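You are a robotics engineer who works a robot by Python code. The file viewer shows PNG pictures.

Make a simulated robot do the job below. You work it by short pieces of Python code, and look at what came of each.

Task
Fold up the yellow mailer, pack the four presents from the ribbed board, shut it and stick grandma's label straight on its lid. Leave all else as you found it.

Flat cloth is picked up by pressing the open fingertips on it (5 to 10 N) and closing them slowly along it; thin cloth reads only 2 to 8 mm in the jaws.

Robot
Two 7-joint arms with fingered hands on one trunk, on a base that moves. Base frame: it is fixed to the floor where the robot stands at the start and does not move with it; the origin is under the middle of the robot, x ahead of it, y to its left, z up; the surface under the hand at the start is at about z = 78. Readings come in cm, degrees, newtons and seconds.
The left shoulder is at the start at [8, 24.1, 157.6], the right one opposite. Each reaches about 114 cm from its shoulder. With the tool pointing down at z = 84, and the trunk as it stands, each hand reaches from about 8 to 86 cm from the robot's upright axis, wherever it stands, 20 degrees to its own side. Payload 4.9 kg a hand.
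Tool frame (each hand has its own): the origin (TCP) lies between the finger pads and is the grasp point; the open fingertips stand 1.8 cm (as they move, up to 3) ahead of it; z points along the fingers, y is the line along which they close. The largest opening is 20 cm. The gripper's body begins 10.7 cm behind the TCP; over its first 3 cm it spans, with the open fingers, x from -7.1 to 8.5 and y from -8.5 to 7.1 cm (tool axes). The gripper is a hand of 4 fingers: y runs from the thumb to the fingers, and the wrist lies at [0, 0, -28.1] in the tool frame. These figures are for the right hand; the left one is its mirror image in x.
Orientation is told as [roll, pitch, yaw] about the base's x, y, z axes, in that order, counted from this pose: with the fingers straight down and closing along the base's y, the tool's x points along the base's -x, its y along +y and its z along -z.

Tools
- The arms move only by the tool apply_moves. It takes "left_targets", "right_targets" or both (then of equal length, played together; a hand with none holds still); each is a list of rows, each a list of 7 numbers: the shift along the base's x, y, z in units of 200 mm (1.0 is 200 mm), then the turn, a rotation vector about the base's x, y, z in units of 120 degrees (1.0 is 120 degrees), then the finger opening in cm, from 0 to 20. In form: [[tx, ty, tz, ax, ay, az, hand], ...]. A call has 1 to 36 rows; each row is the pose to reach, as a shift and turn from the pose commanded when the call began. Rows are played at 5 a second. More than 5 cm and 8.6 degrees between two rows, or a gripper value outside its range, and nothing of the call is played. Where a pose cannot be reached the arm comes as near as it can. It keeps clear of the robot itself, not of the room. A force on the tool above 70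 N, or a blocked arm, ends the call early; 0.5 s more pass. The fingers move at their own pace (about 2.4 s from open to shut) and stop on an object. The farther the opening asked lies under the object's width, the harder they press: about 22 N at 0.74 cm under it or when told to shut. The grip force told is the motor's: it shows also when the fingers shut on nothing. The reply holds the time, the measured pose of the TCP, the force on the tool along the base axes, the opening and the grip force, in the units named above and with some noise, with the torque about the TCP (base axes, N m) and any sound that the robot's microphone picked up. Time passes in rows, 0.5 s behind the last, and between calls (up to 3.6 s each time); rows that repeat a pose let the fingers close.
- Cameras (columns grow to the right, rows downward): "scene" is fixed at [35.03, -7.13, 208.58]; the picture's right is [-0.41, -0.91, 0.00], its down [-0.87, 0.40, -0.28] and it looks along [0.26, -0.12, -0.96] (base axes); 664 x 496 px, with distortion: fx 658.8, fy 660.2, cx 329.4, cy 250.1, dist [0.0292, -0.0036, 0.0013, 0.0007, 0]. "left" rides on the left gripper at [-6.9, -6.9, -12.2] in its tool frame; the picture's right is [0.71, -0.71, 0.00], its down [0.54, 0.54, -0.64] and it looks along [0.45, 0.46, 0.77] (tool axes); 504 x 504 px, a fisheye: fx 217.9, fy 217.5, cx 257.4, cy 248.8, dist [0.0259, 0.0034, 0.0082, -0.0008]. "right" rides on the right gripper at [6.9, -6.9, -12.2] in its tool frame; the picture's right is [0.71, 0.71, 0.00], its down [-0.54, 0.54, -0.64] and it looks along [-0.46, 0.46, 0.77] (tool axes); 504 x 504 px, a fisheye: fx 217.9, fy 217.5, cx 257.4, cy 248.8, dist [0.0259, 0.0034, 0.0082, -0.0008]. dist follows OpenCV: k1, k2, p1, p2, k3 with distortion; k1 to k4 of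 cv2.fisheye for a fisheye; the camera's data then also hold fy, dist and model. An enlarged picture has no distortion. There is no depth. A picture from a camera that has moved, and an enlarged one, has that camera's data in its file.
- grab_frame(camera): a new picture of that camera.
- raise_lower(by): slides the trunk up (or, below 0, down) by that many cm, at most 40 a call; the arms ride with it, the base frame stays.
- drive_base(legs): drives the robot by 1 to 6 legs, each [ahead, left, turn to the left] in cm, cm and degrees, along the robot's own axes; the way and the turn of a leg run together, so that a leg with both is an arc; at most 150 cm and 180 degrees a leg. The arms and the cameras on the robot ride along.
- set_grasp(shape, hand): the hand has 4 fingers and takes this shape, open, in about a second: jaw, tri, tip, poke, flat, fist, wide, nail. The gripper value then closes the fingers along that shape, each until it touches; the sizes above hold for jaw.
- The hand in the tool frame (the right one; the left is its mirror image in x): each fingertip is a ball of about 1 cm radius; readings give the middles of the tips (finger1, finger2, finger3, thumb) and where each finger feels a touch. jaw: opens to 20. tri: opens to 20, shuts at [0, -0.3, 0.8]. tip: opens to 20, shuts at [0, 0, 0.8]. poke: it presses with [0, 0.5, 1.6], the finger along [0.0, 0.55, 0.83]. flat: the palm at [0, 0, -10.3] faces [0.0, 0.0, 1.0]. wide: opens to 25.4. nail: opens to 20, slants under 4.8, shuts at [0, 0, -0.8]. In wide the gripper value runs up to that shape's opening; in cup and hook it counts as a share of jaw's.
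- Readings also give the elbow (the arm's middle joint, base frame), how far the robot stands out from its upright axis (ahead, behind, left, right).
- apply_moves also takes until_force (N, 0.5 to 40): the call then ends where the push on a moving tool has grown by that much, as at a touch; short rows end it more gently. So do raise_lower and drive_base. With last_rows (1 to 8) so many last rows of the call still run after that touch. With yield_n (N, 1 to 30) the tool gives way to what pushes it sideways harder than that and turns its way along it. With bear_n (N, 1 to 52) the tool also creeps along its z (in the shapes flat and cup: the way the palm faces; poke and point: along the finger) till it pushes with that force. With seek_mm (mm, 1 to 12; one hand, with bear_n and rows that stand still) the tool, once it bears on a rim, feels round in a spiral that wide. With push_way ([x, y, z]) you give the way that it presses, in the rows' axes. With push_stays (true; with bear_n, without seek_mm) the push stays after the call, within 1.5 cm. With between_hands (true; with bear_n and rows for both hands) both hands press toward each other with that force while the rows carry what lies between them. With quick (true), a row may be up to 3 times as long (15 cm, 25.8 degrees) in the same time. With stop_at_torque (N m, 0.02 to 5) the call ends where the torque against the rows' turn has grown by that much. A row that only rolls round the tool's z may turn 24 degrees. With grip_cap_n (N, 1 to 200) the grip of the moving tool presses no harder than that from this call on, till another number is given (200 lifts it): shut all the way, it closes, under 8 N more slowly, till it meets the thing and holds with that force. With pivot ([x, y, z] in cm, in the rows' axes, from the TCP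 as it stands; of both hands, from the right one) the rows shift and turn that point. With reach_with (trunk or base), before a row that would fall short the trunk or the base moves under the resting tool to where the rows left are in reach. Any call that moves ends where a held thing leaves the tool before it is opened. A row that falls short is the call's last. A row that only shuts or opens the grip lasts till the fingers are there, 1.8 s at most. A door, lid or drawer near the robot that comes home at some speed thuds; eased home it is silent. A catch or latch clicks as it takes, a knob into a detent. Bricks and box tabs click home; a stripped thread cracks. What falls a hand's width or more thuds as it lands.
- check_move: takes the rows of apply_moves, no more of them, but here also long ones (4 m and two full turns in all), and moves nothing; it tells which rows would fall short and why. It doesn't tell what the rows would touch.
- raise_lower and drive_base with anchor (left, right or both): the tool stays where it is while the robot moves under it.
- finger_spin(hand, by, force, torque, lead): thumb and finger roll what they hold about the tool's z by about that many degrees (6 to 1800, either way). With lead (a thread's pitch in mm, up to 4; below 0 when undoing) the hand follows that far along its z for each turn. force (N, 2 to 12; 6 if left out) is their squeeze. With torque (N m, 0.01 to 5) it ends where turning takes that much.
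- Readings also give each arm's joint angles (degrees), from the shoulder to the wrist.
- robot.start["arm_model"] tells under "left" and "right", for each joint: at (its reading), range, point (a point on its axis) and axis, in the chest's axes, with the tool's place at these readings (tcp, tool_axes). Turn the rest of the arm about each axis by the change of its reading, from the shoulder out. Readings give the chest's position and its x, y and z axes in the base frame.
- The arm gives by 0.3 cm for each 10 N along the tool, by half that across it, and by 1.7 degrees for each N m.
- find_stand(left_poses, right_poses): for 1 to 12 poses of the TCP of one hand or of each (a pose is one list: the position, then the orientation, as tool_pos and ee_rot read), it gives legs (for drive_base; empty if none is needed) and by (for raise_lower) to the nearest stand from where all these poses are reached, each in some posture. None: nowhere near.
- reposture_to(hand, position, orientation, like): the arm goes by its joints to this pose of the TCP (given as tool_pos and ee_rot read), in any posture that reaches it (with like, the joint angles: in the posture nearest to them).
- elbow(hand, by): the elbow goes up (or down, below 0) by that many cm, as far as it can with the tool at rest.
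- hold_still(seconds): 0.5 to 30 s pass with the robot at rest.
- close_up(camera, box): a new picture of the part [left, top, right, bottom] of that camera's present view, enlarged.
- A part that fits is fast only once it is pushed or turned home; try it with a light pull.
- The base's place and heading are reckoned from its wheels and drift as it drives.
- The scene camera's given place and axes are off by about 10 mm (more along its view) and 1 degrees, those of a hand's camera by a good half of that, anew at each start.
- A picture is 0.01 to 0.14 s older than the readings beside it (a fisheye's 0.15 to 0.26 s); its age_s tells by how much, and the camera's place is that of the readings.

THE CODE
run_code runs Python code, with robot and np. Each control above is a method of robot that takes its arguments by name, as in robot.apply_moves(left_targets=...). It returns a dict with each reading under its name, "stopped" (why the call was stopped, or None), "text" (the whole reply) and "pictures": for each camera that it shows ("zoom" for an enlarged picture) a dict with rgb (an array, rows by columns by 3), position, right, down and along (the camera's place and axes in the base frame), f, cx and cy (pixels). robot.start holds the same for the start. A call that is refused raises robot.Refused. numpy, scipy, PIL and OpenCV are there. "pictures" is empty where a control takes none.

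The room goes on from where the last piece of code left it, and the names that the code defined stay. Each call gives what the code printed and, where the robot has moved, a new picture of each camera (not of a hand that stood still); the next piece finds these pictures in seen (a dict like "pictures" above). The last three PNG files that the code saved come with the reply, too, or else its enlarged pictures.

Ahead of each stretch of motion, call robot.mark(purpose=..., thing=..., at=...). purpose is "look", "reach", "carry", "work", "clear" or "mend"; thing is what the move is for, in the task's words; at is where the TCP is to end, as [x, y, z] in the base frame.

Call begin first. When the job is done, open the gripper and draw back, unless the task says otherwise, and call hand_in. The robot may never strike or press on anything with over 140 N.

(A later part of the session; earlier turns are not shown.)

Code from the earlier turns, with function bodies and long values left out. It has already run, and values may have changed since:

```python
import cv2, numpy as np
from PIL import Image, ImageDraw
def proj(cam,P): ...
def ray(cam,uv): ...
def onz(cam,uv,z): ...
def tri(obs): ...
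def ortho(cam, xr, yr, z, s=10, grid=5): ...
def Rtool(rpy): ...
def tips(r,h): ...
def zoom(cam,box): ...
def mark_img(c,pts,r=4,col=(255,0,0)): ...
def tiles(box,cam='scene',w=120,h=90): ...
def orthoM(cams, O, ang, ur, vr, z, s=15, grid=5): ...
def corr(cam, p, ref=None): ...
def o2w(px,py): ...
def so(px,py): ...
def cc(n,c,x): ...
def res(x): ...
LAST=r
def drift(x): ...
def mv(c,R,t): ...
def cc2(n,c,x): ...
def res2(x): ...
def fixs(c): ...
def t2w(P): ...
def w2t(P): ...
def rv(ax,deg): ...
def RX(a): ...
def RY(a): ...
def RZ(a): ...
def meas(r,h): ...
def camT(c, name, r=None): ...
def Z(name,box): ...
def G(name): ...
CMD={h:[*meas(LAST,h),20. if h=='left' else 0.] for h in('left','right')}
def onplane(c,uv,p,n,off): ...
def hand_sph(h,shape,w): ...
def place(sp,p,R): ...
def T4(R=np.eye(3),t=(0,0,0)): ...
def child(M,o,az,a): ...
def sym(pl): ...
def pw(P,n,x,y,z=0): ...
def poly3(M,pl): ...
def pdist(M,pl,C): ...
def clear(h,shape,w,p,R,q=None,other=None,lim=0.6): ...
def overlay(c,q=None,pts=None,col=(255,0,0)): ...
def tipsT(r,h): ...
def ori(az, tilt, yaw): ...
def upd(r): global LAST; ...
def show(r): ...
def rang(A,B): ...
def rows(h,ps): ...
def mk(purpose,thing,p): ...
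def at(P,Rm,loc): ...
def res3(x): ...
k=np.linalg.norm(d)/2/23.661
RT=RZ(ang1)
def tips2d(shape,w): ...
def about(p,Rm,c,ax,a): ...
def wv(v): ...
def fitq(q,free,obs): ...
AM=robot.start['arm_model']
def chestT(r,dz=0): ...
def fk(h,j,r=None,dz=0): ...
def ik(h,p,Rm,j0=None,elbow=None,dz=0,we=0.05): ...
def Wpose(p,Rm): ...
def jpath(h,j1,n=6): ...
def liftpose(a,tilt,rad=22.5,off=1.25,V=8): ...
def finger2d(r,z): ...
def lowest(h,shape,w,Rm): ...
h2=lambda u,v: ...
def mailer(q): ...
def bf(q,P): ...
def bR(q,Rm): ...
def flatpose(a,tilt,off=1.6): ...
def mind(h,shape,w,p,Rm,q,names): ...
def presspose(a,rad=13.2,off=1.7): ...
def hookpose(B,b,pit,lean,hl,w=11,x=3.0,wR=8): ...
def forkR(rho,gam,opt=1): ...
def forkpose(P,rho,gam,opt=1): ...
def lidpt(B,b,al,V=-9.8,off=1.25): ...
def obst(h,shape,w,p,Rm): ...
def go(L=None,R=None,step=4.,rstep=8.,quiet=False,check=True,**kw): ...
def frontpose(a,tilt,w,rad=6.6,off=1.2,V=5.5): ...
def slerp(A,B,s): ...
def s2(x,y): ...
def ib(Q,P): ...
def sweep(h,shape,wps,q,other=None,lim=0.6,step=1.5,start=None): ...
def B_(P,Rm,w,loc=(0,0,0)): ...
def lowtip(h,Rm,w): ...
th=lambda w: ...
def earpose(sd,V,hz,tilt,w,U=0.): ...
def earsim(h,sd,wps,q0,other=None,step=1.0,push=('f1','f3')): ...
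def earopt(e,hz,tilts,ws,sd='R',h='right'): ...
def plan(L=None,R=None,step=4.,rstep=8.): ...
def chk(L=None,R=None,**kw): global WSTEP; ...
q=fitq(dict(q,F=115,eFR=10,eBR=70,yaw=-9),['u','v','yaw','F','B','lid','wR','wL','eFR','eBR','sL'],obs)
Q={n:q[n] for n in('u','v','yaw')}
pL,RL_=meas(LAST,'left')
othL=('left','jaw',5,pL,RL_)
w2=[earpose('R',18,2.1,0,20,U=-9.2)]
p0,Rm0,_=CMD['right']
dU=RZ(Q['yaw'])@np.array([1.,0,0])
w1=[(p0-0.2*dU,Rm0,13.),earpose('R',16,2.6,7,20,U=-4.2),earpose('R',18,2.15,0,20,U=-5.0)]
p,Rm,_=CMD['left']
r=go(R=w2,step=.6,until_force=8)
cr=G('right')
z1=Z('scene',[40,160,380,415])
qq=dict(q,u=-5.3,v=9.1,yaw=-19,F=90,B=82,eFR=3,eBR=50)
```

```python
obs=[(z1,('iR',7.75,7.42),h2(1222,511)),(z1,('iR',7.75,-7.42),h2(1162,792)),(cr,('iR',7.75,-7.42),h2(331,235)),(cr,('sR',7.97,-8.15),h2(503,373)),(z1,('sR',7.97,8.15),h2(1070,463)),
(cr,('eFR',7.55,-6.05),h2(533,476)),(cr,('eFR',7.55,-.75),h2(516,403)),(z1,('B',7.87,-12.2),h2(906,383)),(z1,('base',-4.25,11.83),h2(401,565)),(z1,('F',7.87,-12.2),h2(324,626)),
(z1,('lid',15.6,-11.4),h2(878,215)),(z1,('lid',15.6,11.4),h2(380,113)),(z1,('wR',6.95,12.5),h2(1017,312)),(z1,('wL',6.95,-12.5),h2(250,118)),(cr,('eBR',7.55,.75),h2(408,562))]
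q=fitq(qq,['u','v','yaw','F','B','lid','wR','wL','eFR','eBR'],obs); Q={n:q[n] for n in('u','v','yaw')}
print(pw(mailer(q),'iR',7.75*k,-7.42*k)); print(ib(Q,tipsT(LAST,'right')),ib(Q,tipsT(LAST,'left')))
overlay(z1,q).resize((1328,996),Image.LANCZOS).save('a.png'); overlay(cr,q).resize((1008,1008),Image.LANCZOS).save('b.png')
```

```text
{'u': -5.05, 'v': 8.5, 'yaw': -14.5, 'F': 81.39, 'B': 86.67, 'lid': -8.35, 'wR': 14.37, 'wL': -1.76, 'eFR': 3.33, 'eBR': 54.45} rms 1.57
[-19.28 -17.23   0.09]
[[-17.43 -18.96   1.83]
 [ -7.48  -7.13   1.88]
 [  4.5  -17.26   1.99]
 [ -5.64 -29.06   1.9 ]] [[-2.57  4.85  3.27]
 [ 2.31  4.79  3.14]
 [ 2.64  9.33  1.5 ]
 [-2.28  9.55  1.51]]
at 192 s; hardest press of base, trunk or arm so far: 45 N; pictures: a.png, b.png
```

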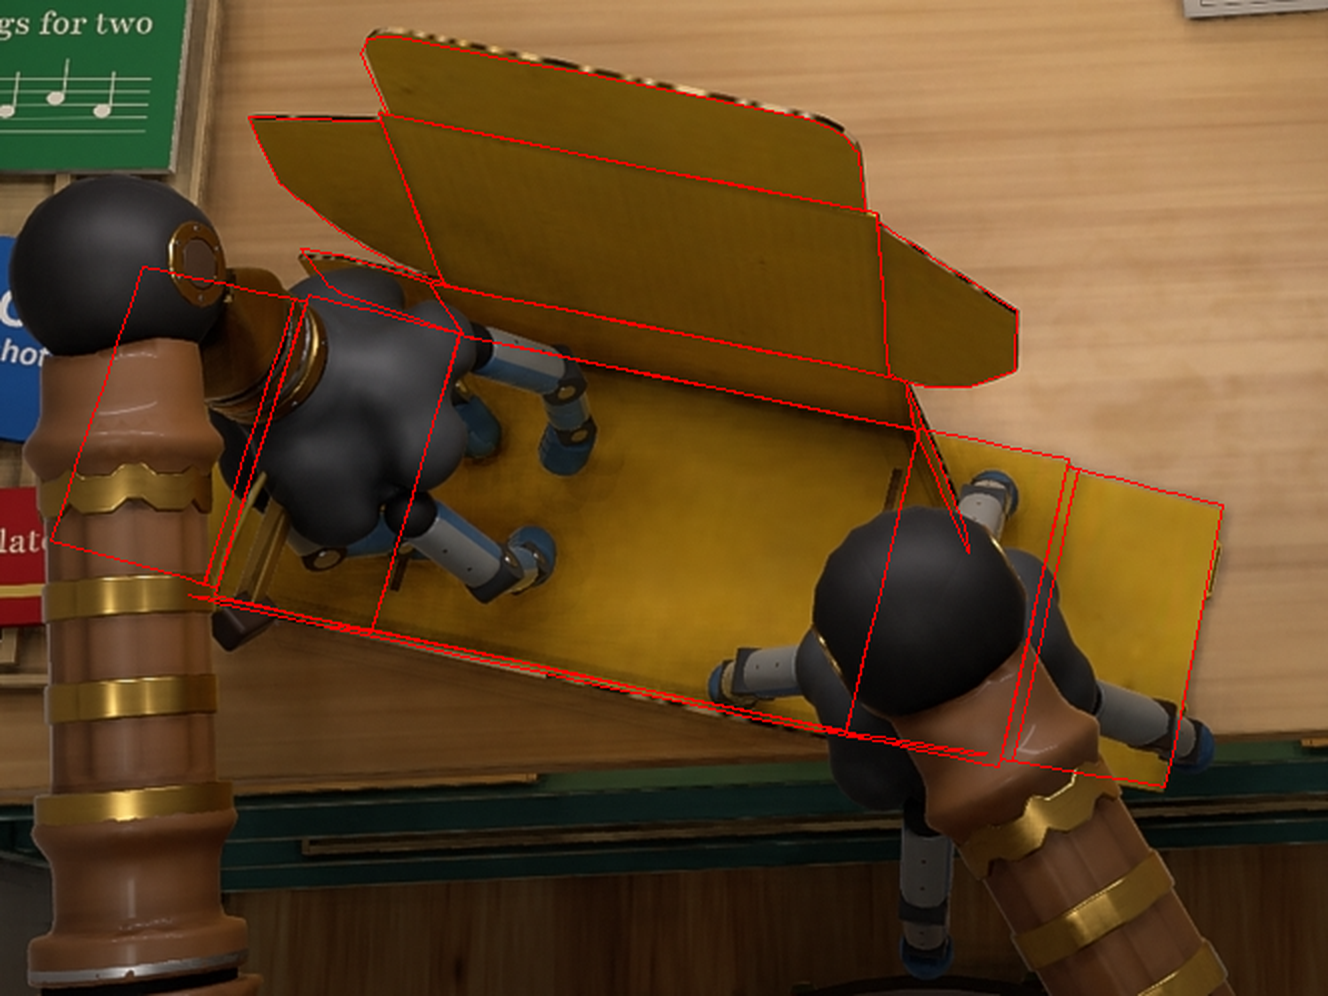

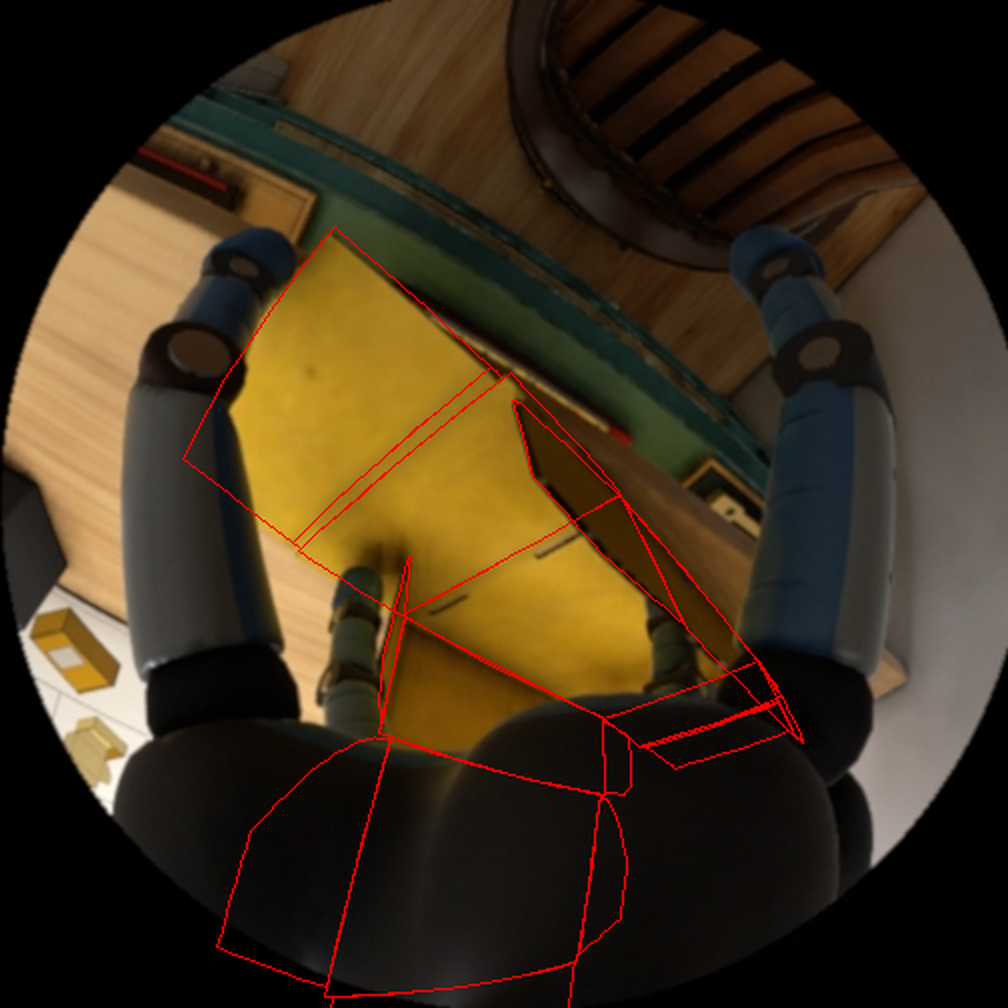

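```python
p,Rm,_=CMD['right']; dU=RZ(Q['yaw'])@np.array([1.,0,0])
mk('mend','yellow mailer (turn it back)',p-1.1*dU)
r=go(R=[(p-1.1*dU,Rm,20)],step=.55,quiet=True)
p,Rm,_=CMD['left']; mk('work','yellow mailer (hold its base)',p)
r=go(L=[(p,Rm,5)]*4,bear_n=35,push_way=[0,0,-1],push_stays=True,quiet=True); print(RT.T@np.array(r['left_ft_force']),meas(r,'left')[0])
Q=dict(u=-5.9,v=8.4,yaw=-17.5)
w3=[earpose('R',17.3,1.95,0,20,U=-.3)]
mk('reach','yellow mailer (right ears)',w3[0][0])
r=go(R=w3,step=2)
cr=G('right'); cl=G('left'); z1=Z('scene',[40,160,380,415]); qq=dict(q,**Q,F=88)
overlay(z1,qq).resize((1328,996),Image.LANCZOS).save('a.png'); overlay(cr,qq).resize((1008,1008),Image.LANCZOS).save('b.png'); overlay(cl,qq).resize((1008,1008),Image.LANCZOS).save('c.png')
```

```text
[-7.81  2.07 34.3 ] [-3.23 15.85  2.79]
t 195.4 stopped: None trunk 149.65
left jaw p [-3.22 15.73  2.97] z [-0.1  -0.31 -0.95] y [ 0.48 -0.85  0.22] F [-5.64  0.13 34.8 ] w 5.04 g 0.1 
    j [-36.8, 1.6, 38.3, 97.7, 17.3, -105.0, -60.0] elbow [-41.78  23.44  27.1 ]
right jaw p [-11.55  -8.11   2.78] z [-0.01  0.   -1.  ] y [0.3  0.95 0.  ] F [ 0.15  0.17 -0.6 ] w 19.98 g 0.1 
    j [-23.8, -8.3, -0.6, 109.3, 0.2, -101.4, -48.3] elbow [-48.71 -25.31  26.64]
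  > left_still pressing with: 35
  > left_touch: [-, -, [3.06, -0.55, 1.94], [0.55, -3.43, 1.7]]
  > right joints allow a turn about the tool's z of: [220.0, -120.0]
  > hardest press of base, trunk or arm so far: 45 N
at 195 s; hardest press of base, trunk or arm so far: 45 N; pictures: scene, right, a.png, b.png, c.png
```

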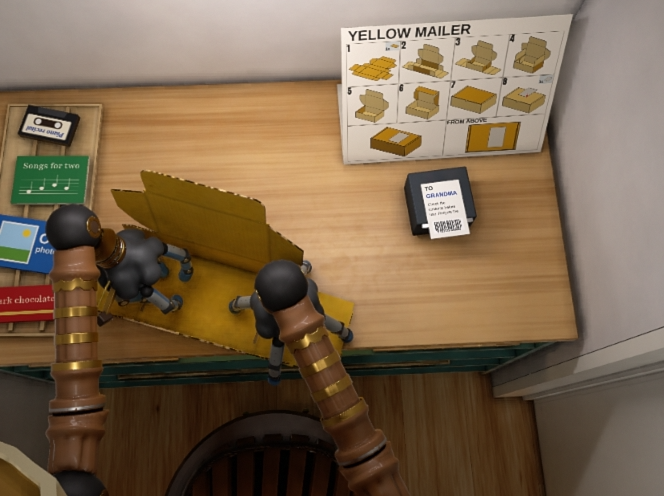

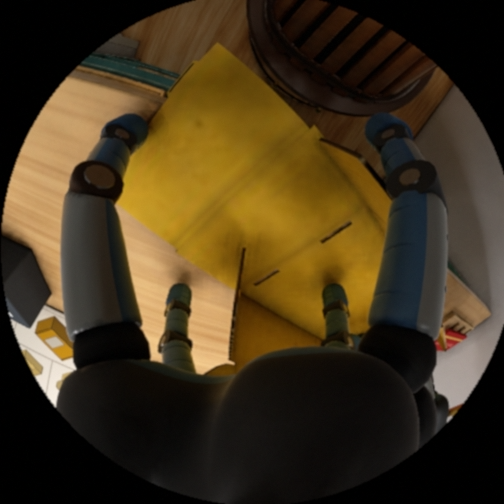

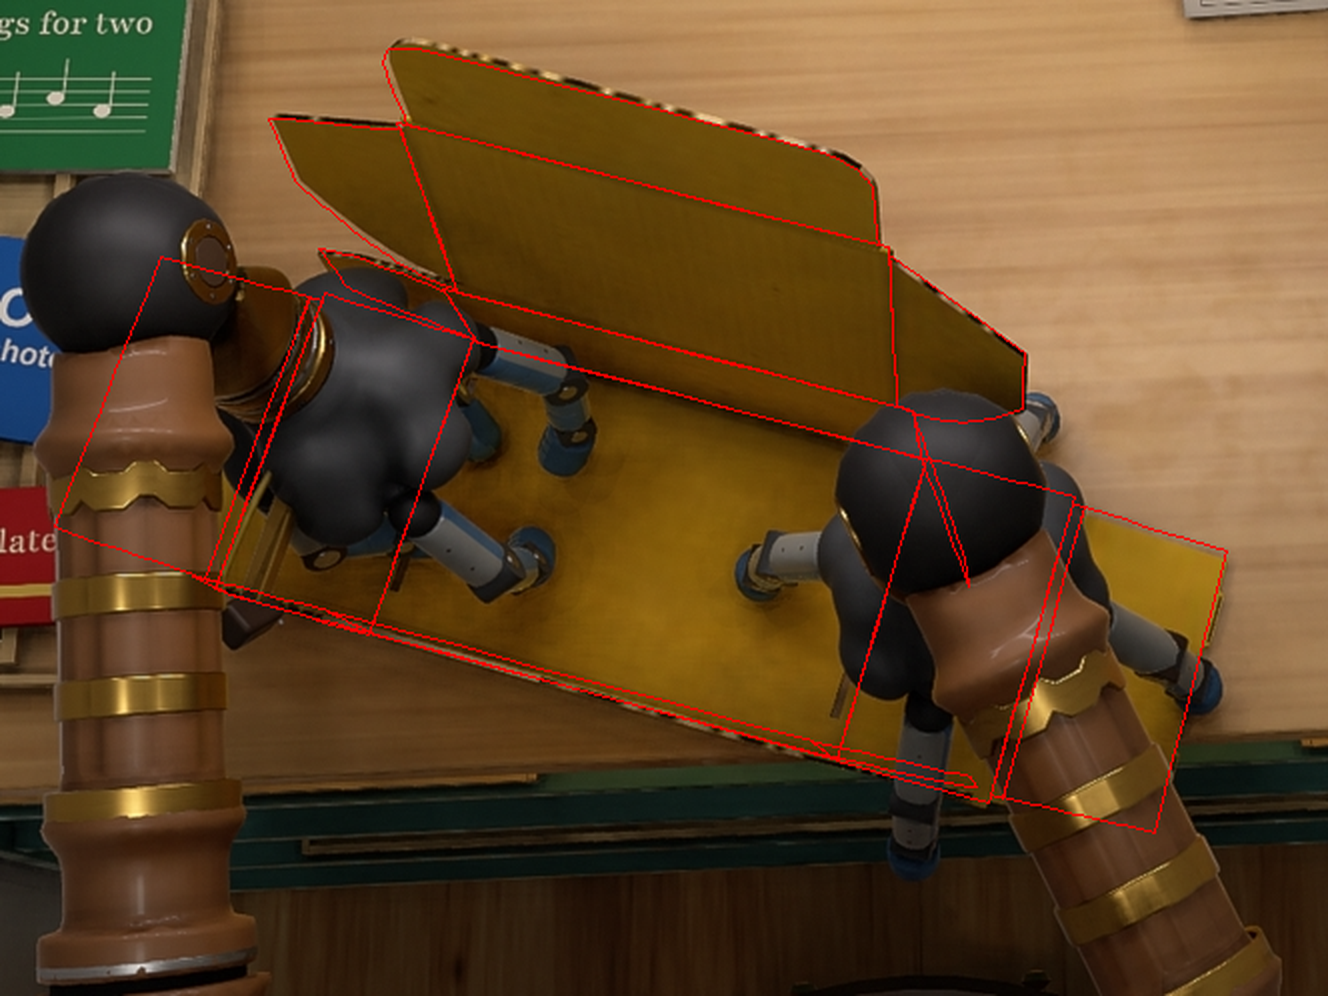

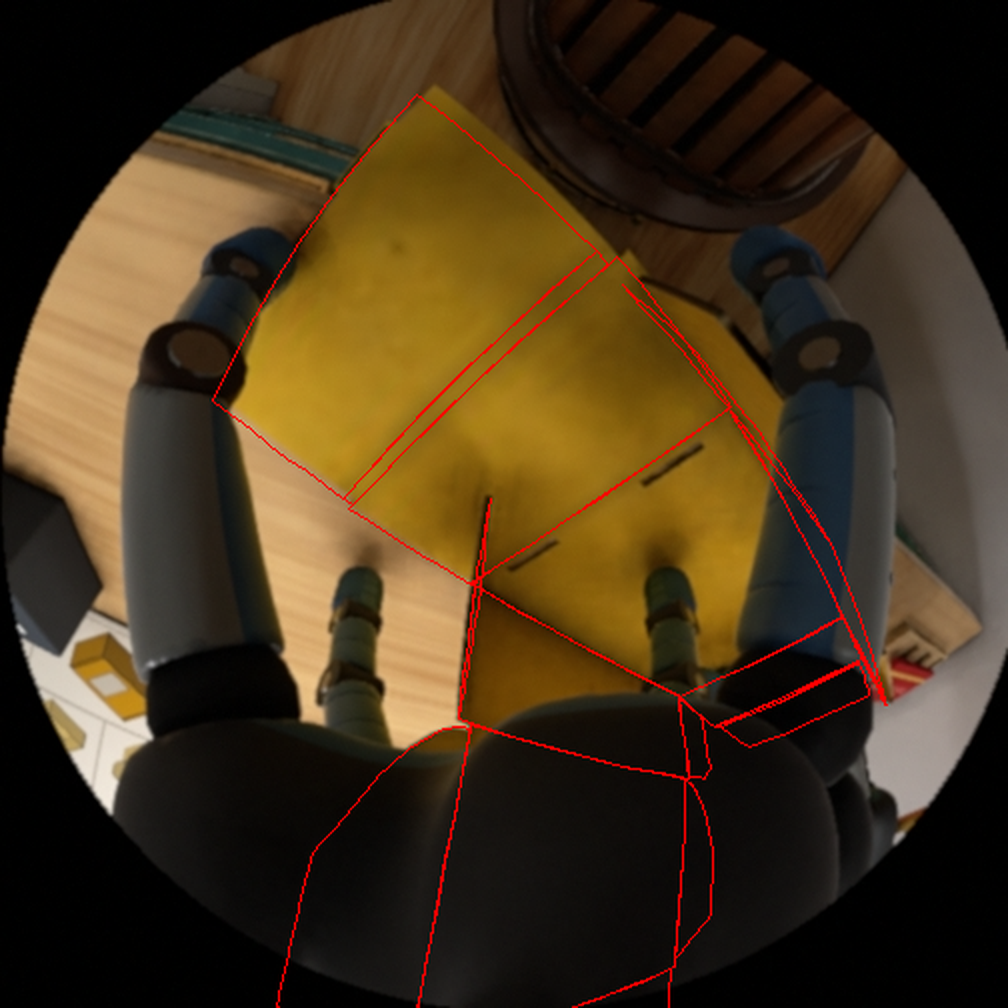

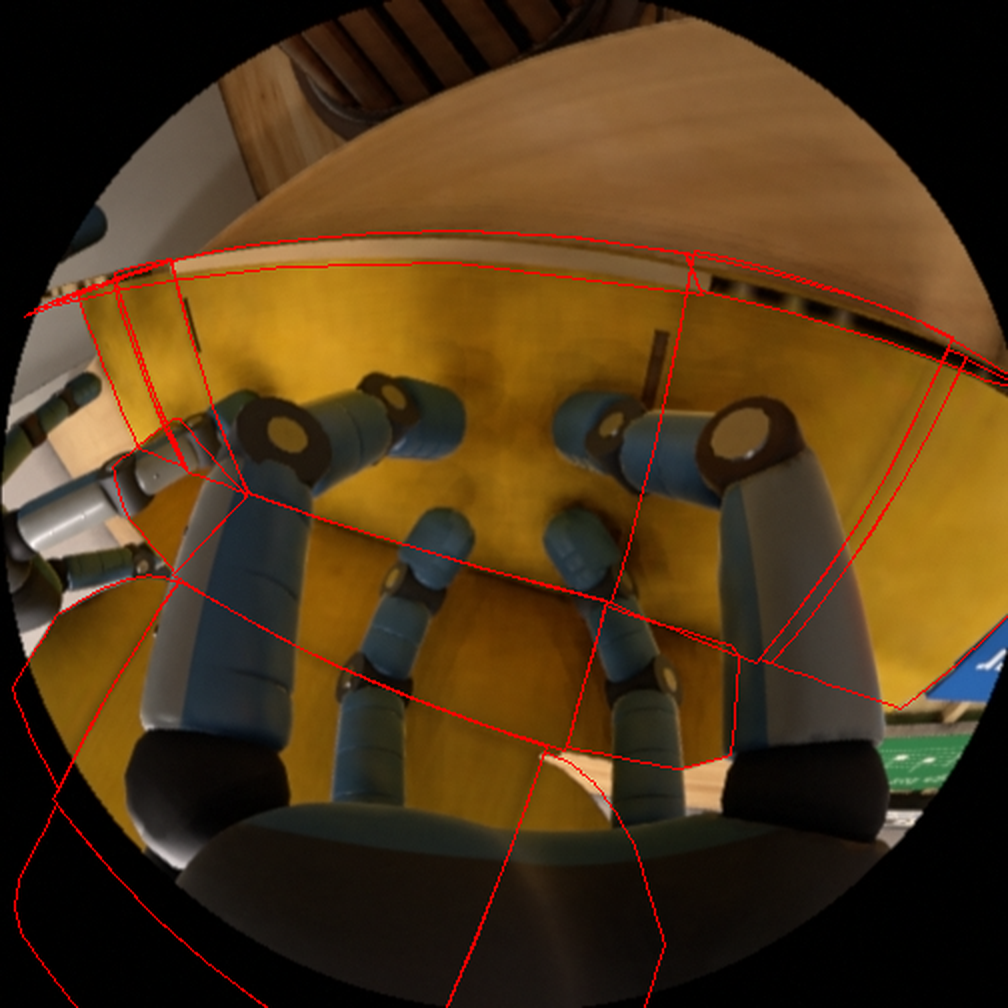

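```python
q=dict(qq,F=85)
p,Rm,_=CMD['right']; mk('work','yellow mailer (right ears)',p)
WSTEP=100
r=go(R=[(p,Rm,4.5)]*8,grip_cap_n=8)
WSTEP=1.0
print(r['right_fingertips'])
cr=G('right'); overlay(cr,dict(q,eFR=50,F=90)).resize((1008,1008),Image.LANCZOS).save('b.png')
```

```text
t 201.3 stopped: None trunk 149.65
left jaw p [-3.09 15.93  3.02] z [-0.09 -0.31 -0.95] y [ 0.48 -0.85  0.23] F [-6.74  1.52 34.  ] w 4.93 g 0.0 
    j [-36.8, 1.1, 38.3, 98.2, 17.8, -104.4, -59.6] elbow [-41.98  23.57  27.52]
right jaw p [-11.53  -8.07   2.8 ] z [-0.01  0.   -1.  ] y [0.3  0.96 0.  ] F [-0.69 -1.24  0.1 ] w 4.69 g 0.0 
    j [-23.8, -8.3, -0.7, 109.3, 0.2, -101.4, -48.3] elbow [-48.99 -25.02  27.22]
  > left_mean force: [-5.56, 2.42, 34.38]
  > left_still pressing with: 35
  > left_touch: [-, -, [3.27, -0.62, 1.85], [0.64, -3.45, 1.83]]
  > right_mean force: [-0.37, 0.22, -0.04]
  > right_touch: [[3.23, 0.72, 0.83], -, -, -]
  > right joints allow a turn about the tool's z of: [220.0, -120.0]
  > hardest press of base, trunk or arm so far: 45 N
[[3.84, 0.05, 0.91], [-0.05, 3.22, 0.81], [-3.2, -0.03, 0.87], [-0.05, -3.18, 0.78]]
at 201 s; hardest press of base, trunk or arm so far: 45 N; pictures: scene, right, b.png
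```

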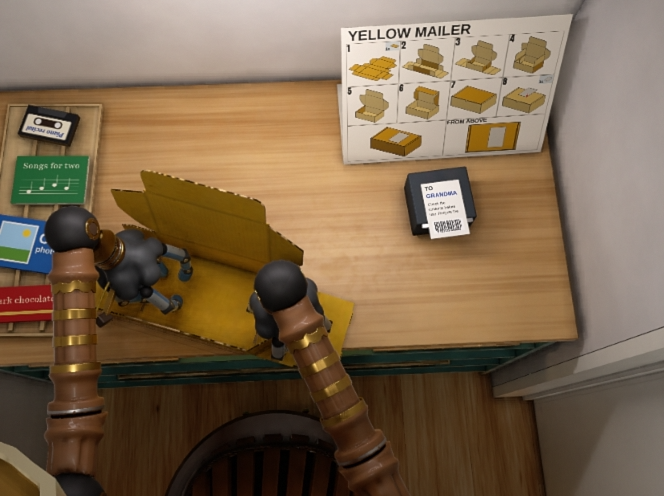

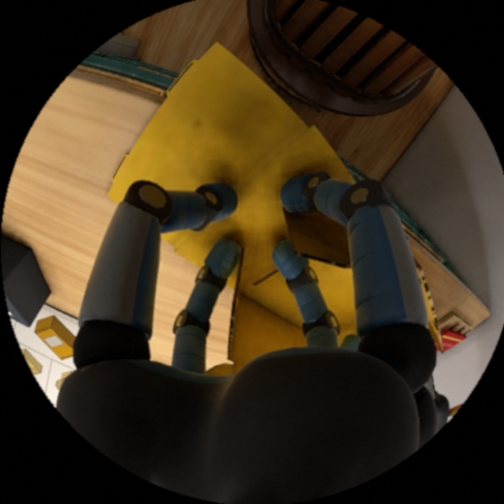

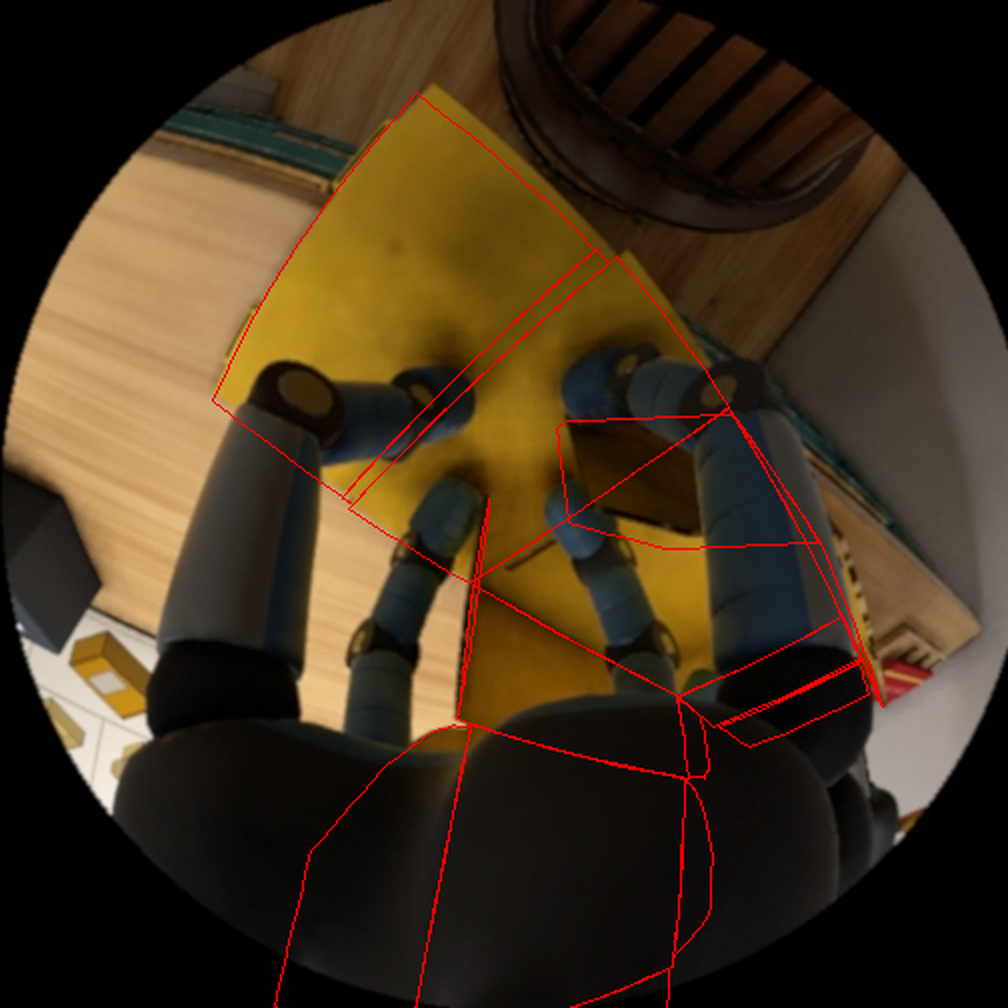

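```python
we2=[earpose('R',17.3,1.95,0,4.5,U=-.3),earpose('R',15.2,2.5,10,4.5,U=0),earpose('R',12.8,3.0,19,4.5,U=0),earpose('R',11.4,3.4,25,4.5,U=0),earpose('R',9.9,4.0,36,4.5,U=0)]
pL,RL_=meas(LAST,'left'); othL=('left','jaw',5,pL,RL_)
qe=earsim('right','R',we2,dict(q,eFR=40,F=87),othL,step=.7)
```

```text
[ -0.3 -17.3   2.8] 4.5 ['eFR 50 lev 6.8 h 1.6', 'eBR 54 lev 7.2 h 1.6'] []
[ -0.2 -16.6   2.9] 4.5 ['eFR 56 lev 6.4 h 1.8', 'eBR 57 lev 6.7 h 1.8'] []
[ -0.1 -16.    3.1] 4.5 ['eFR 62 lev 6.0 h 2.0', 'eBR 62 lev 6.1 h 1.9'] ['wR/f30 0.6']
[ -0.  -15.3   3.3] 4.5 ['eFR 68 lev 5.7 h 2.2', 'eBR 68 lev 5.7 h 2.1'] ['wR/f30 0.5']
[  0.  -14.8   3.4] 4.5 ['eFR 74 lev 5.3 h 2.3', 'eBR 74 lev 5.3 h 2.3'] ['wR/f30 0.3']
[  0.  -14.2   3.5] 4.5 ['eFR 81 lev 5.1 h 2.4', 'eBR 80 lev 5.1 h 2.4'] ['wR/f30 0.1']
[  0.  -13.6   3.6] 4.5 ['eFR 88 lev 4.9 h 2.5', 'eBR 87 lev 4.9 h 2.5'] ['wR/f30 0.0']
[  0.  -13.1   3.8] 4.5 ['eFR 95 lev 4.8 h 2.7', 'eBR 94 lev 4.8 h 2.6'] ['eFR/f22 0.7', 'wR/f30 -0.1']
[  0.  -12.4   3.9] 4.5 ['eFR 103 lev 4.7 h 2.9', 'eBR 102 lev 4.8 h 2.8'] ['eFR/f22 0.3', 'eBR/f22 0.4', 'wR/f31 -0.2']
[ -0.  -11.7   4.1] 4.5 ['eFR 111 lev 4.8 h 3.1', 'eBR 110 lev 4.8 h 3.0'] ['eFR/f22 0.3', 'eBR/f22 0.3', 'wR/f31 -0.3']
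[ -0.  -11.3   4.3] 4.5 ['eFR 116 lev 4.9 h 3.3', 'eBR 116 lev 4.9 h 3.2'] ['eFR/f22 0.5', 'eBR/f22 0.5', 'wR/f31 -0.4']
[  0.  -10.8   4.5] 4.5 ['eFR 121 lev 5.1 h 3.5', 'eBR 121 lev 5.1 h 3.4'] ['wR/f31 -0.4']
[  0.  -10.4   4.6] 4.5 ['eFR 126 lev 5.2 h 3.7', 'eBR 125 lev 5.3 h 3.6'] ['F/f11 0.6', 'B/f31 0.6', 'wR/f31 -0.4', 'wR/palm 0.7']
at 201 s; hardest press of base, trunk or arm so far: 45 N; pictures: none, as the robot has not moved
```

```python
ws=we2[1:4]+[earpose('R',10.4,3.8,33,4.5,U=0)]
mk('work','yellow mailer (right ears)',ws[-1][0])
r=go(R=ws,step=.7,until_force=14)
cr=G('right'); overlay(cr,dict(q,eFR=122,eBR=122,F=85)).resize((1008,1008),Image.LANCZOS).save('b.png')
z1=Z('scene',[160,190,400,370]); overlay(z1,dict(q,eFR=122,eBR=122,F=85)).resize((1328,996),Image.LANCZOS).save('a.png')
```

```text
t 204.5 stopped: None trunk 149.8
left jaw p [-3.07 15.9   3.01] z [-0.09 -0.31 -0.95] y [ 0.48 -0.85  0.23] F [-4.9   0.96 32.7 ] w 5.02 g 0.0 
    j [-36.8, 1.1, 38.3, 98.1, 17.8, -104.5, -59.8] elbow [-41.89  23.47  27.23]
right jaw p [-9.05 -2.23  4.43] z [ 0.17  0.52 -0.84] y [0.25 0.8  0.55] F [-0.46 -3.19  0.6 ] w 4.6 g 0.0 
    j [-17.5, -15.1, 3.6, 111.5, 29.1, -78.7, -59.4] elbow [-54.46 -26.73  27.75]
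  > left_still pressing with: 35
  > left_touch: [-, -, [3.27, -0.47, 1.87], [0.59, -3.4, 1.86]]
  > right_touch: [[4.03, 0.57, 1.54], -, [-5.83, 0.72, -0.38], -]
  > right joints allow a turn about the tool's z of: [240.0, -120.0]
  > hardest press of base, trunk or arm so far: 45 N
at 204 s; hardest press of base, trunk or arm so far: 45 N; pictures: scene, right, b.png, a.png
```

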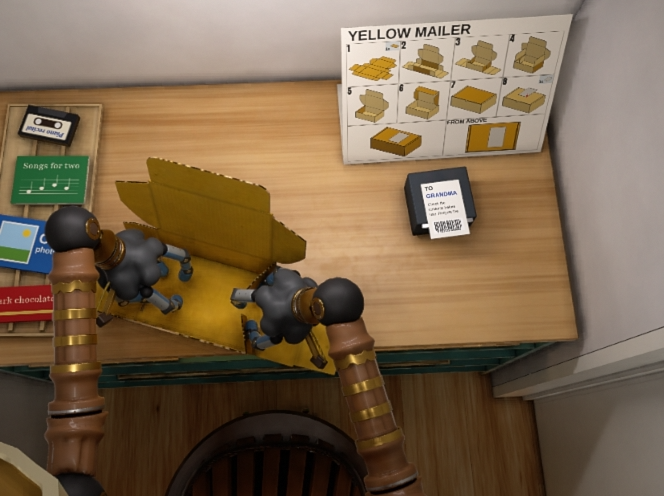

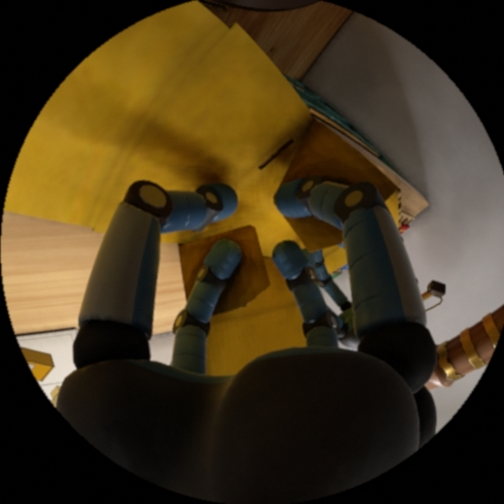

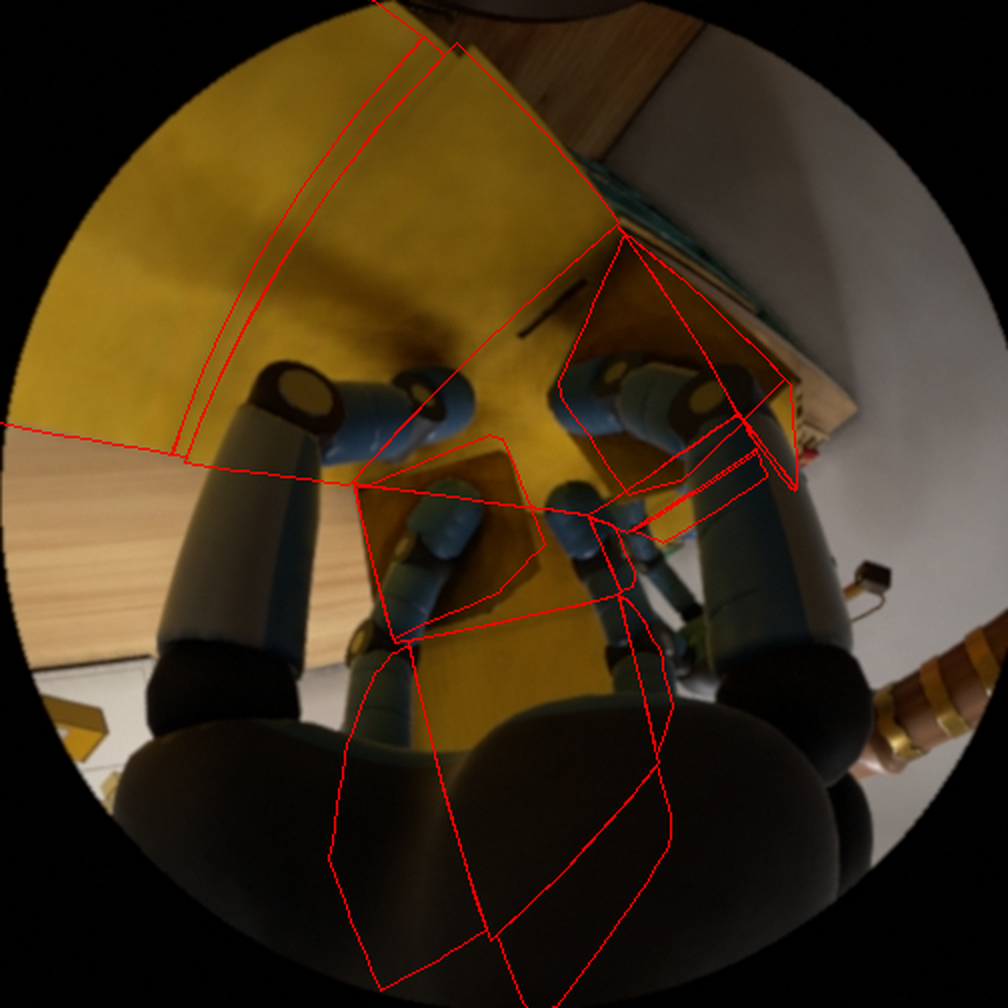

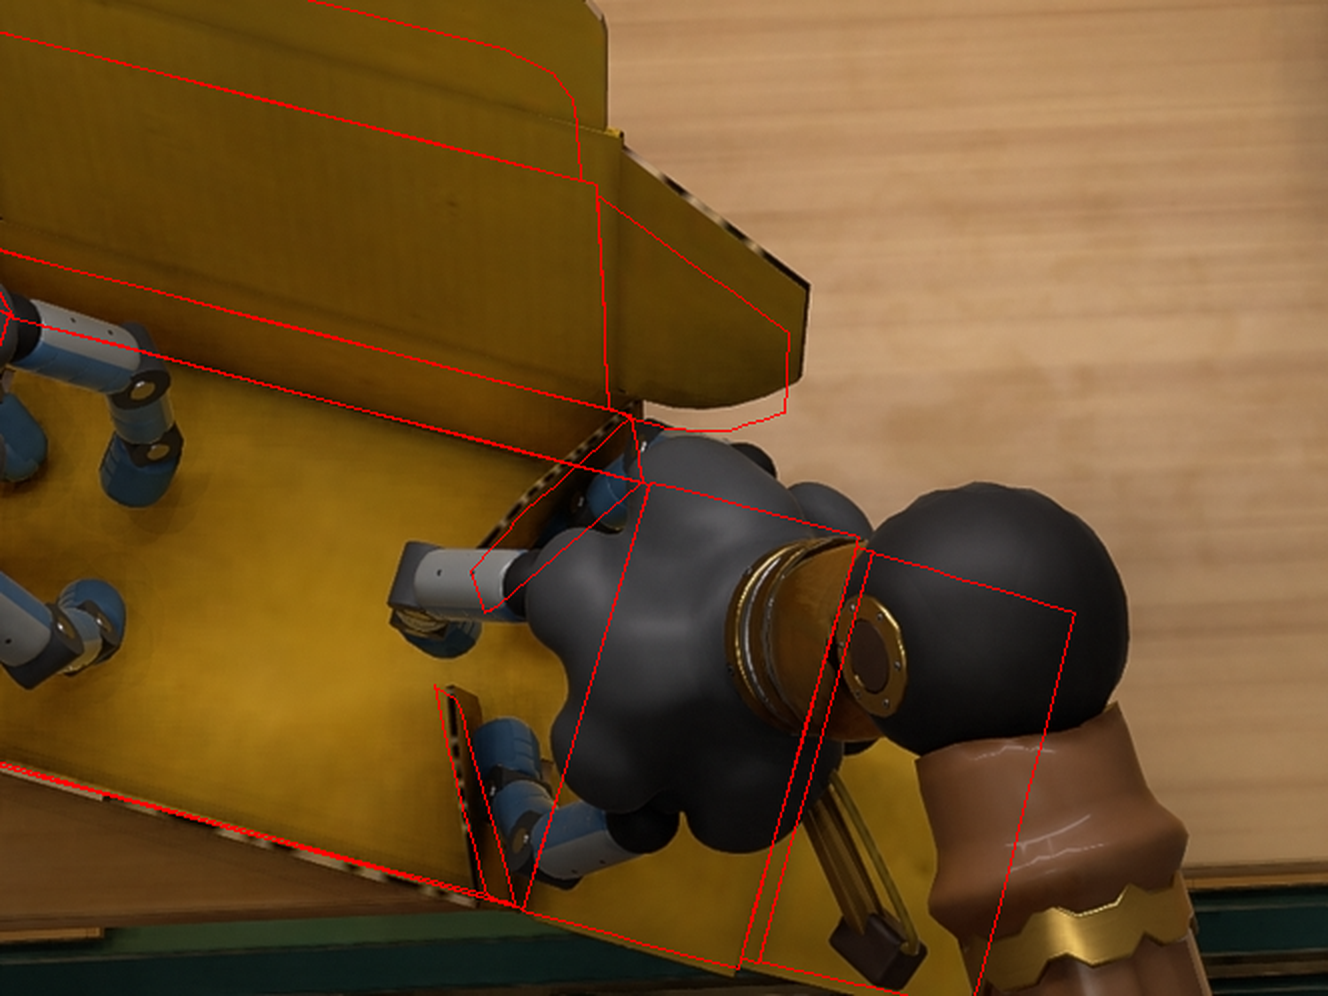

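```python
wb=[earpose('R',11.8,3.5,25,4.5),earpose('R',13.4,3.6,20,4.5),earpose('R',14.2,7,18,4.5,U=-.5),earpose('R',16,10.5,10,4.5,U=-2.5)]
sweep('right','jaw',wb[2:],dict(q,eFR=85,eBR=85,B=82),othL,start=wb[1])
mk('clear','yellow mailer (right ears)',wb[-1][0])
r=go(R=wb,step=[1,1,1.8,2.2])
cr=G('right'); qq=dict(q,eFR=85,eBR=85,F=85,B=84); overlay(cr,qq).resize((1008,1008),Image.LANCZOS).save('b.png')
z1=Z('scene',[160,190,400,370]); overlay(z1,qq).resize((1328,996),Image.LANCZOS).save('a.png')
```

```text
0 [-10.7  -5.2   7.8] 4.5 ['eFR/f1tip 0.1', 'eBR/f3tip 0.0', 'wR/f31 0.6']
1 [-13.1  -6.2  11.3] 4.5 []
t 206.6 stopped: None trunk 149.8
left jaw p [-3.07 15.88  3.03] z [-0.09 -0.31 -0.95] y [ 0.48 -0.85  0.23] F [-5.38  1.09 33.9 ] w 5.03 g 0.1 
    j [-36.8, 1.1, 38.3, 98.2, 17.8, -104.4, -59.8] elbow [-41.89  23.47  27.23]
right jaw p [-13.22  -6.3   11.34] z [ 0.05  0.17 -0.98] y [0.29 0.94 0.18] F [-0.69  0.37 -0.1 ] w 4.58 g 0.0 
    j [-22.4, -11.4, -0.2, 123.7, 8.0, -105.8, -47.3] elbow [-51.03 -26.03  27.2 ]
  > left_still pressing with: 35
  > left_touch: [-, -, [3.3, -0.64, 1.87], [0.62, -3.43, 1.79]]
  > right joints allow a turn about the tool's z of: [230.0, -130.0]
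  > hardest press of base, trunk or arm so far: 45 N
at 207 s; hardest press of base, trunk or arm so far: 45 N; pictures: scene, right, b.png, a.png
```

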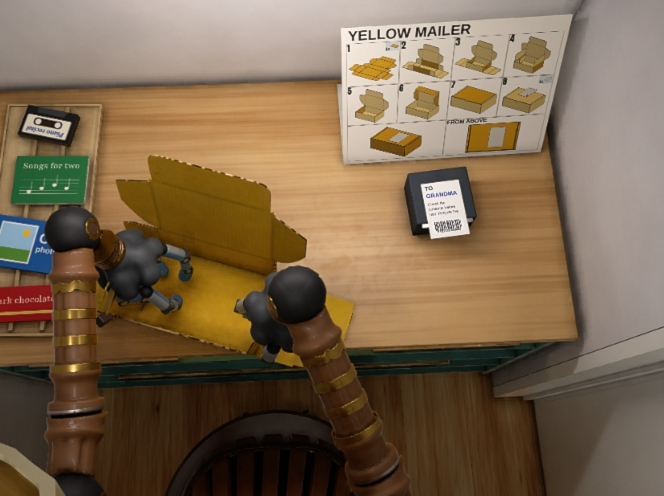

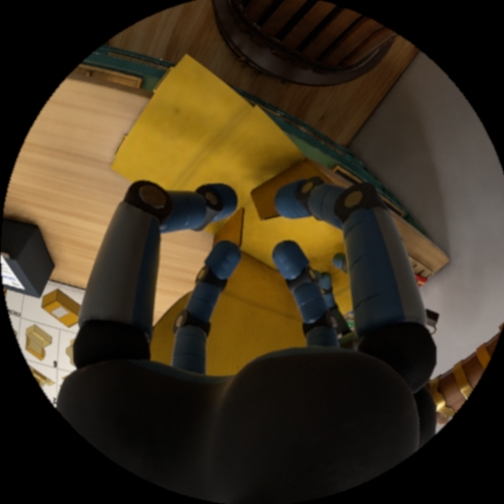

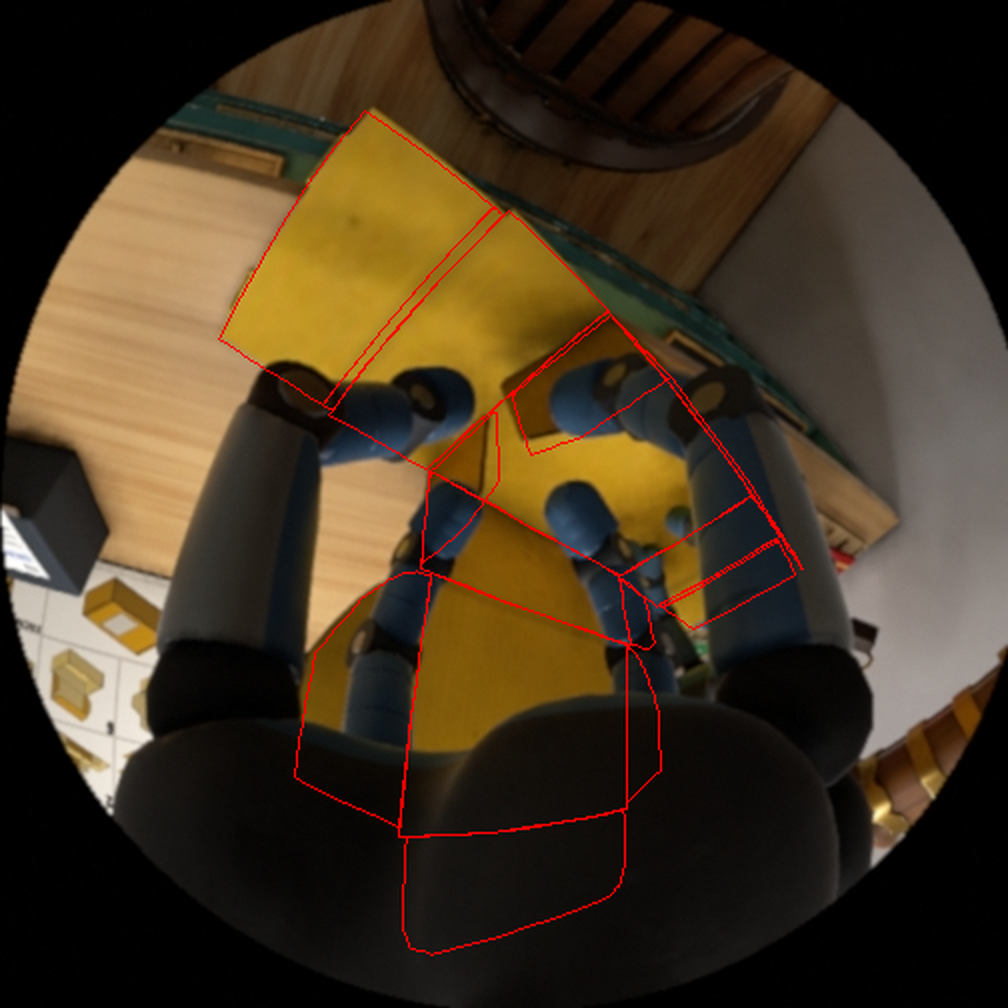

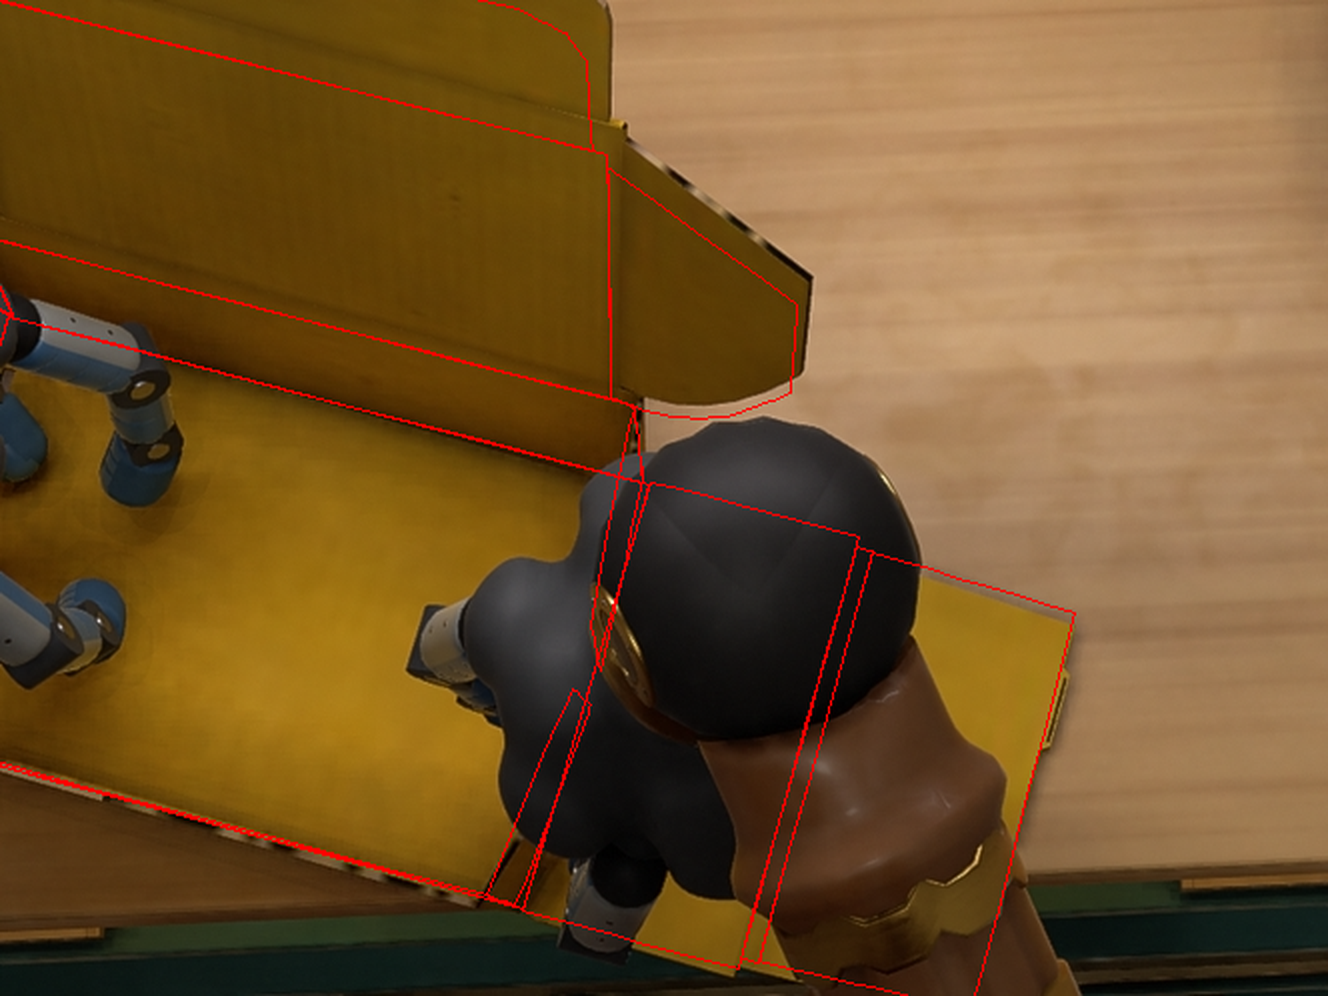

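```python
q=dict(q,u=-5.95,v=8.4,yaw=-17.7,eFR=79,eBR=79,F=84,B=80,lid=-8); Q={n:q[n] for n in('u','v','yaw')}
def fingerloc(h,n,w):
    sp,nm=hand_sph(h,'jaw',w); return sp[nm.index(n+'tip'),:3]
def flappose(sd,s,r_,d,Ub,Rm,w,off=1.3,dh=0.):
    h='right' if sd=='R' else 'left'; P=mailer(dict(Q,**{'s'+sd:s,'r'+sd:r_}))
    c=pw(P,'i'+sd,d,Ub if sd=='R' else -Ub,-off)+[0,0,dh]; Rt=bR(Q,Rm)
    return at(c,Rt,fingerloc(h,'f1',w)),Rt,w
for az,tl in((0,45),(12,48),(25,48),(25,40),(35,48)):
    p,Rt,w=flappose('R',0,0,5.6,-9.2,ori(az,tl,az),7,dh=-.3); j,e,el=ik('right',p,Rt); wr=p-28.1*Rt[:,2]
    print(az,tl,p,'wrist',wr,np.hypot(wr[0]+54.2,wr[1]).round(1),j,round(e,2),el); chk(R=[(p+[0,0,8],Rt,w),(p,Rt,w)])
print(AM['right']['range'])
```

```text
0 45 [-20.25 -14.76   2.24] wrist [-39.18  -8.71  22.11] 17.4 [-40.84 -36.28  -8.89 115.71 -50.24 -66.45  -9.57] 0.0 [-65.1  -39.08  33.36]
every row is in reach
12 48 [-20.34 -14.2    2.37] wrist [-41.12 -12.13  21.17] 17.8 [-42.3  -40.65  -6.72 116.17 -52.31 -54.21 -14.17] 0.0 [-66.73 -41.56  35.22]
every row is in reach
25 48 [-20.35 -13.65   2.37] wrist [-41.06 -16.31  21.17] 20.9 [-31.15 -44.91  -5.11 117.51 -42.04 -34.87 -36.93] 0.0 [-71.88 -38.92  37.22]
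every row is in reach
25 40 [-19.83 -13.59   2.  ] wrist [-37.75 -15.88  23.52] 22.9 [-34.6  -42.17  -2.32 120.31 -27.73 -45.28 -47.54] 0.0 [-69.44 -39.58  35.89]
every row is in reach
35 48 [-20.44 -13.24   2.37] wrist [-40.37 -19.45  21.17] 23.9 [-31.76 -46.38  -0.9  118.02 -25.92 -27.15 -56.77] 0.0 [-72.3  -39.89  37.95]
every row is in reach
[[-107.0, 107.0], [-66.0, 124.0], [-147.0, 147.0], [2.0, 147.0], [-164.0, 164.0], [-115.0, 115.0], [-172.0, 172.0]]
at 207 s; hardest press of base, trunk or arm so far: 45 N; pictures: scene
```

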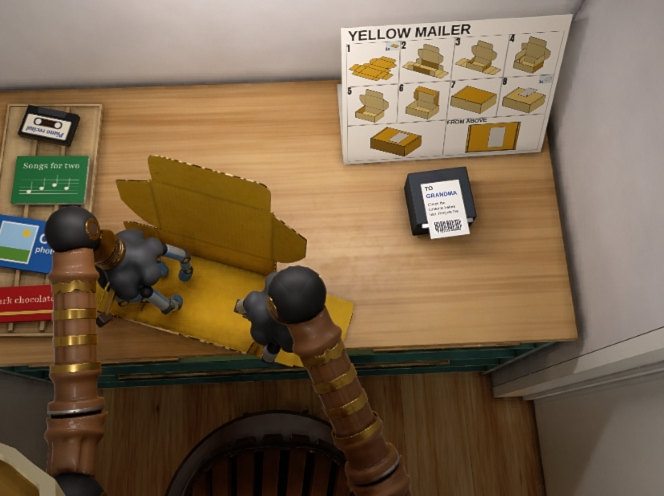

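```python
zd=Z('scene',[260,320,420,440]); Image.fromarray(zd['rgb']).resize((1328,996),Image.LANCZOS).save('a.png')
zr=Z('right',[60,30,220,150]); print(zr['rgb'].shape); Image.fromarray(zr['rgb']).resize((zr['rgb'].shape[1]*2,zr['rgb'].shape[0]*2),Image.LANCZOS).save('b.png')
```

```text
(504, 504, 3)
at 207 s; hardest press of base, trunk or arm so far: 45 N; pictures: a.png, b.png
```

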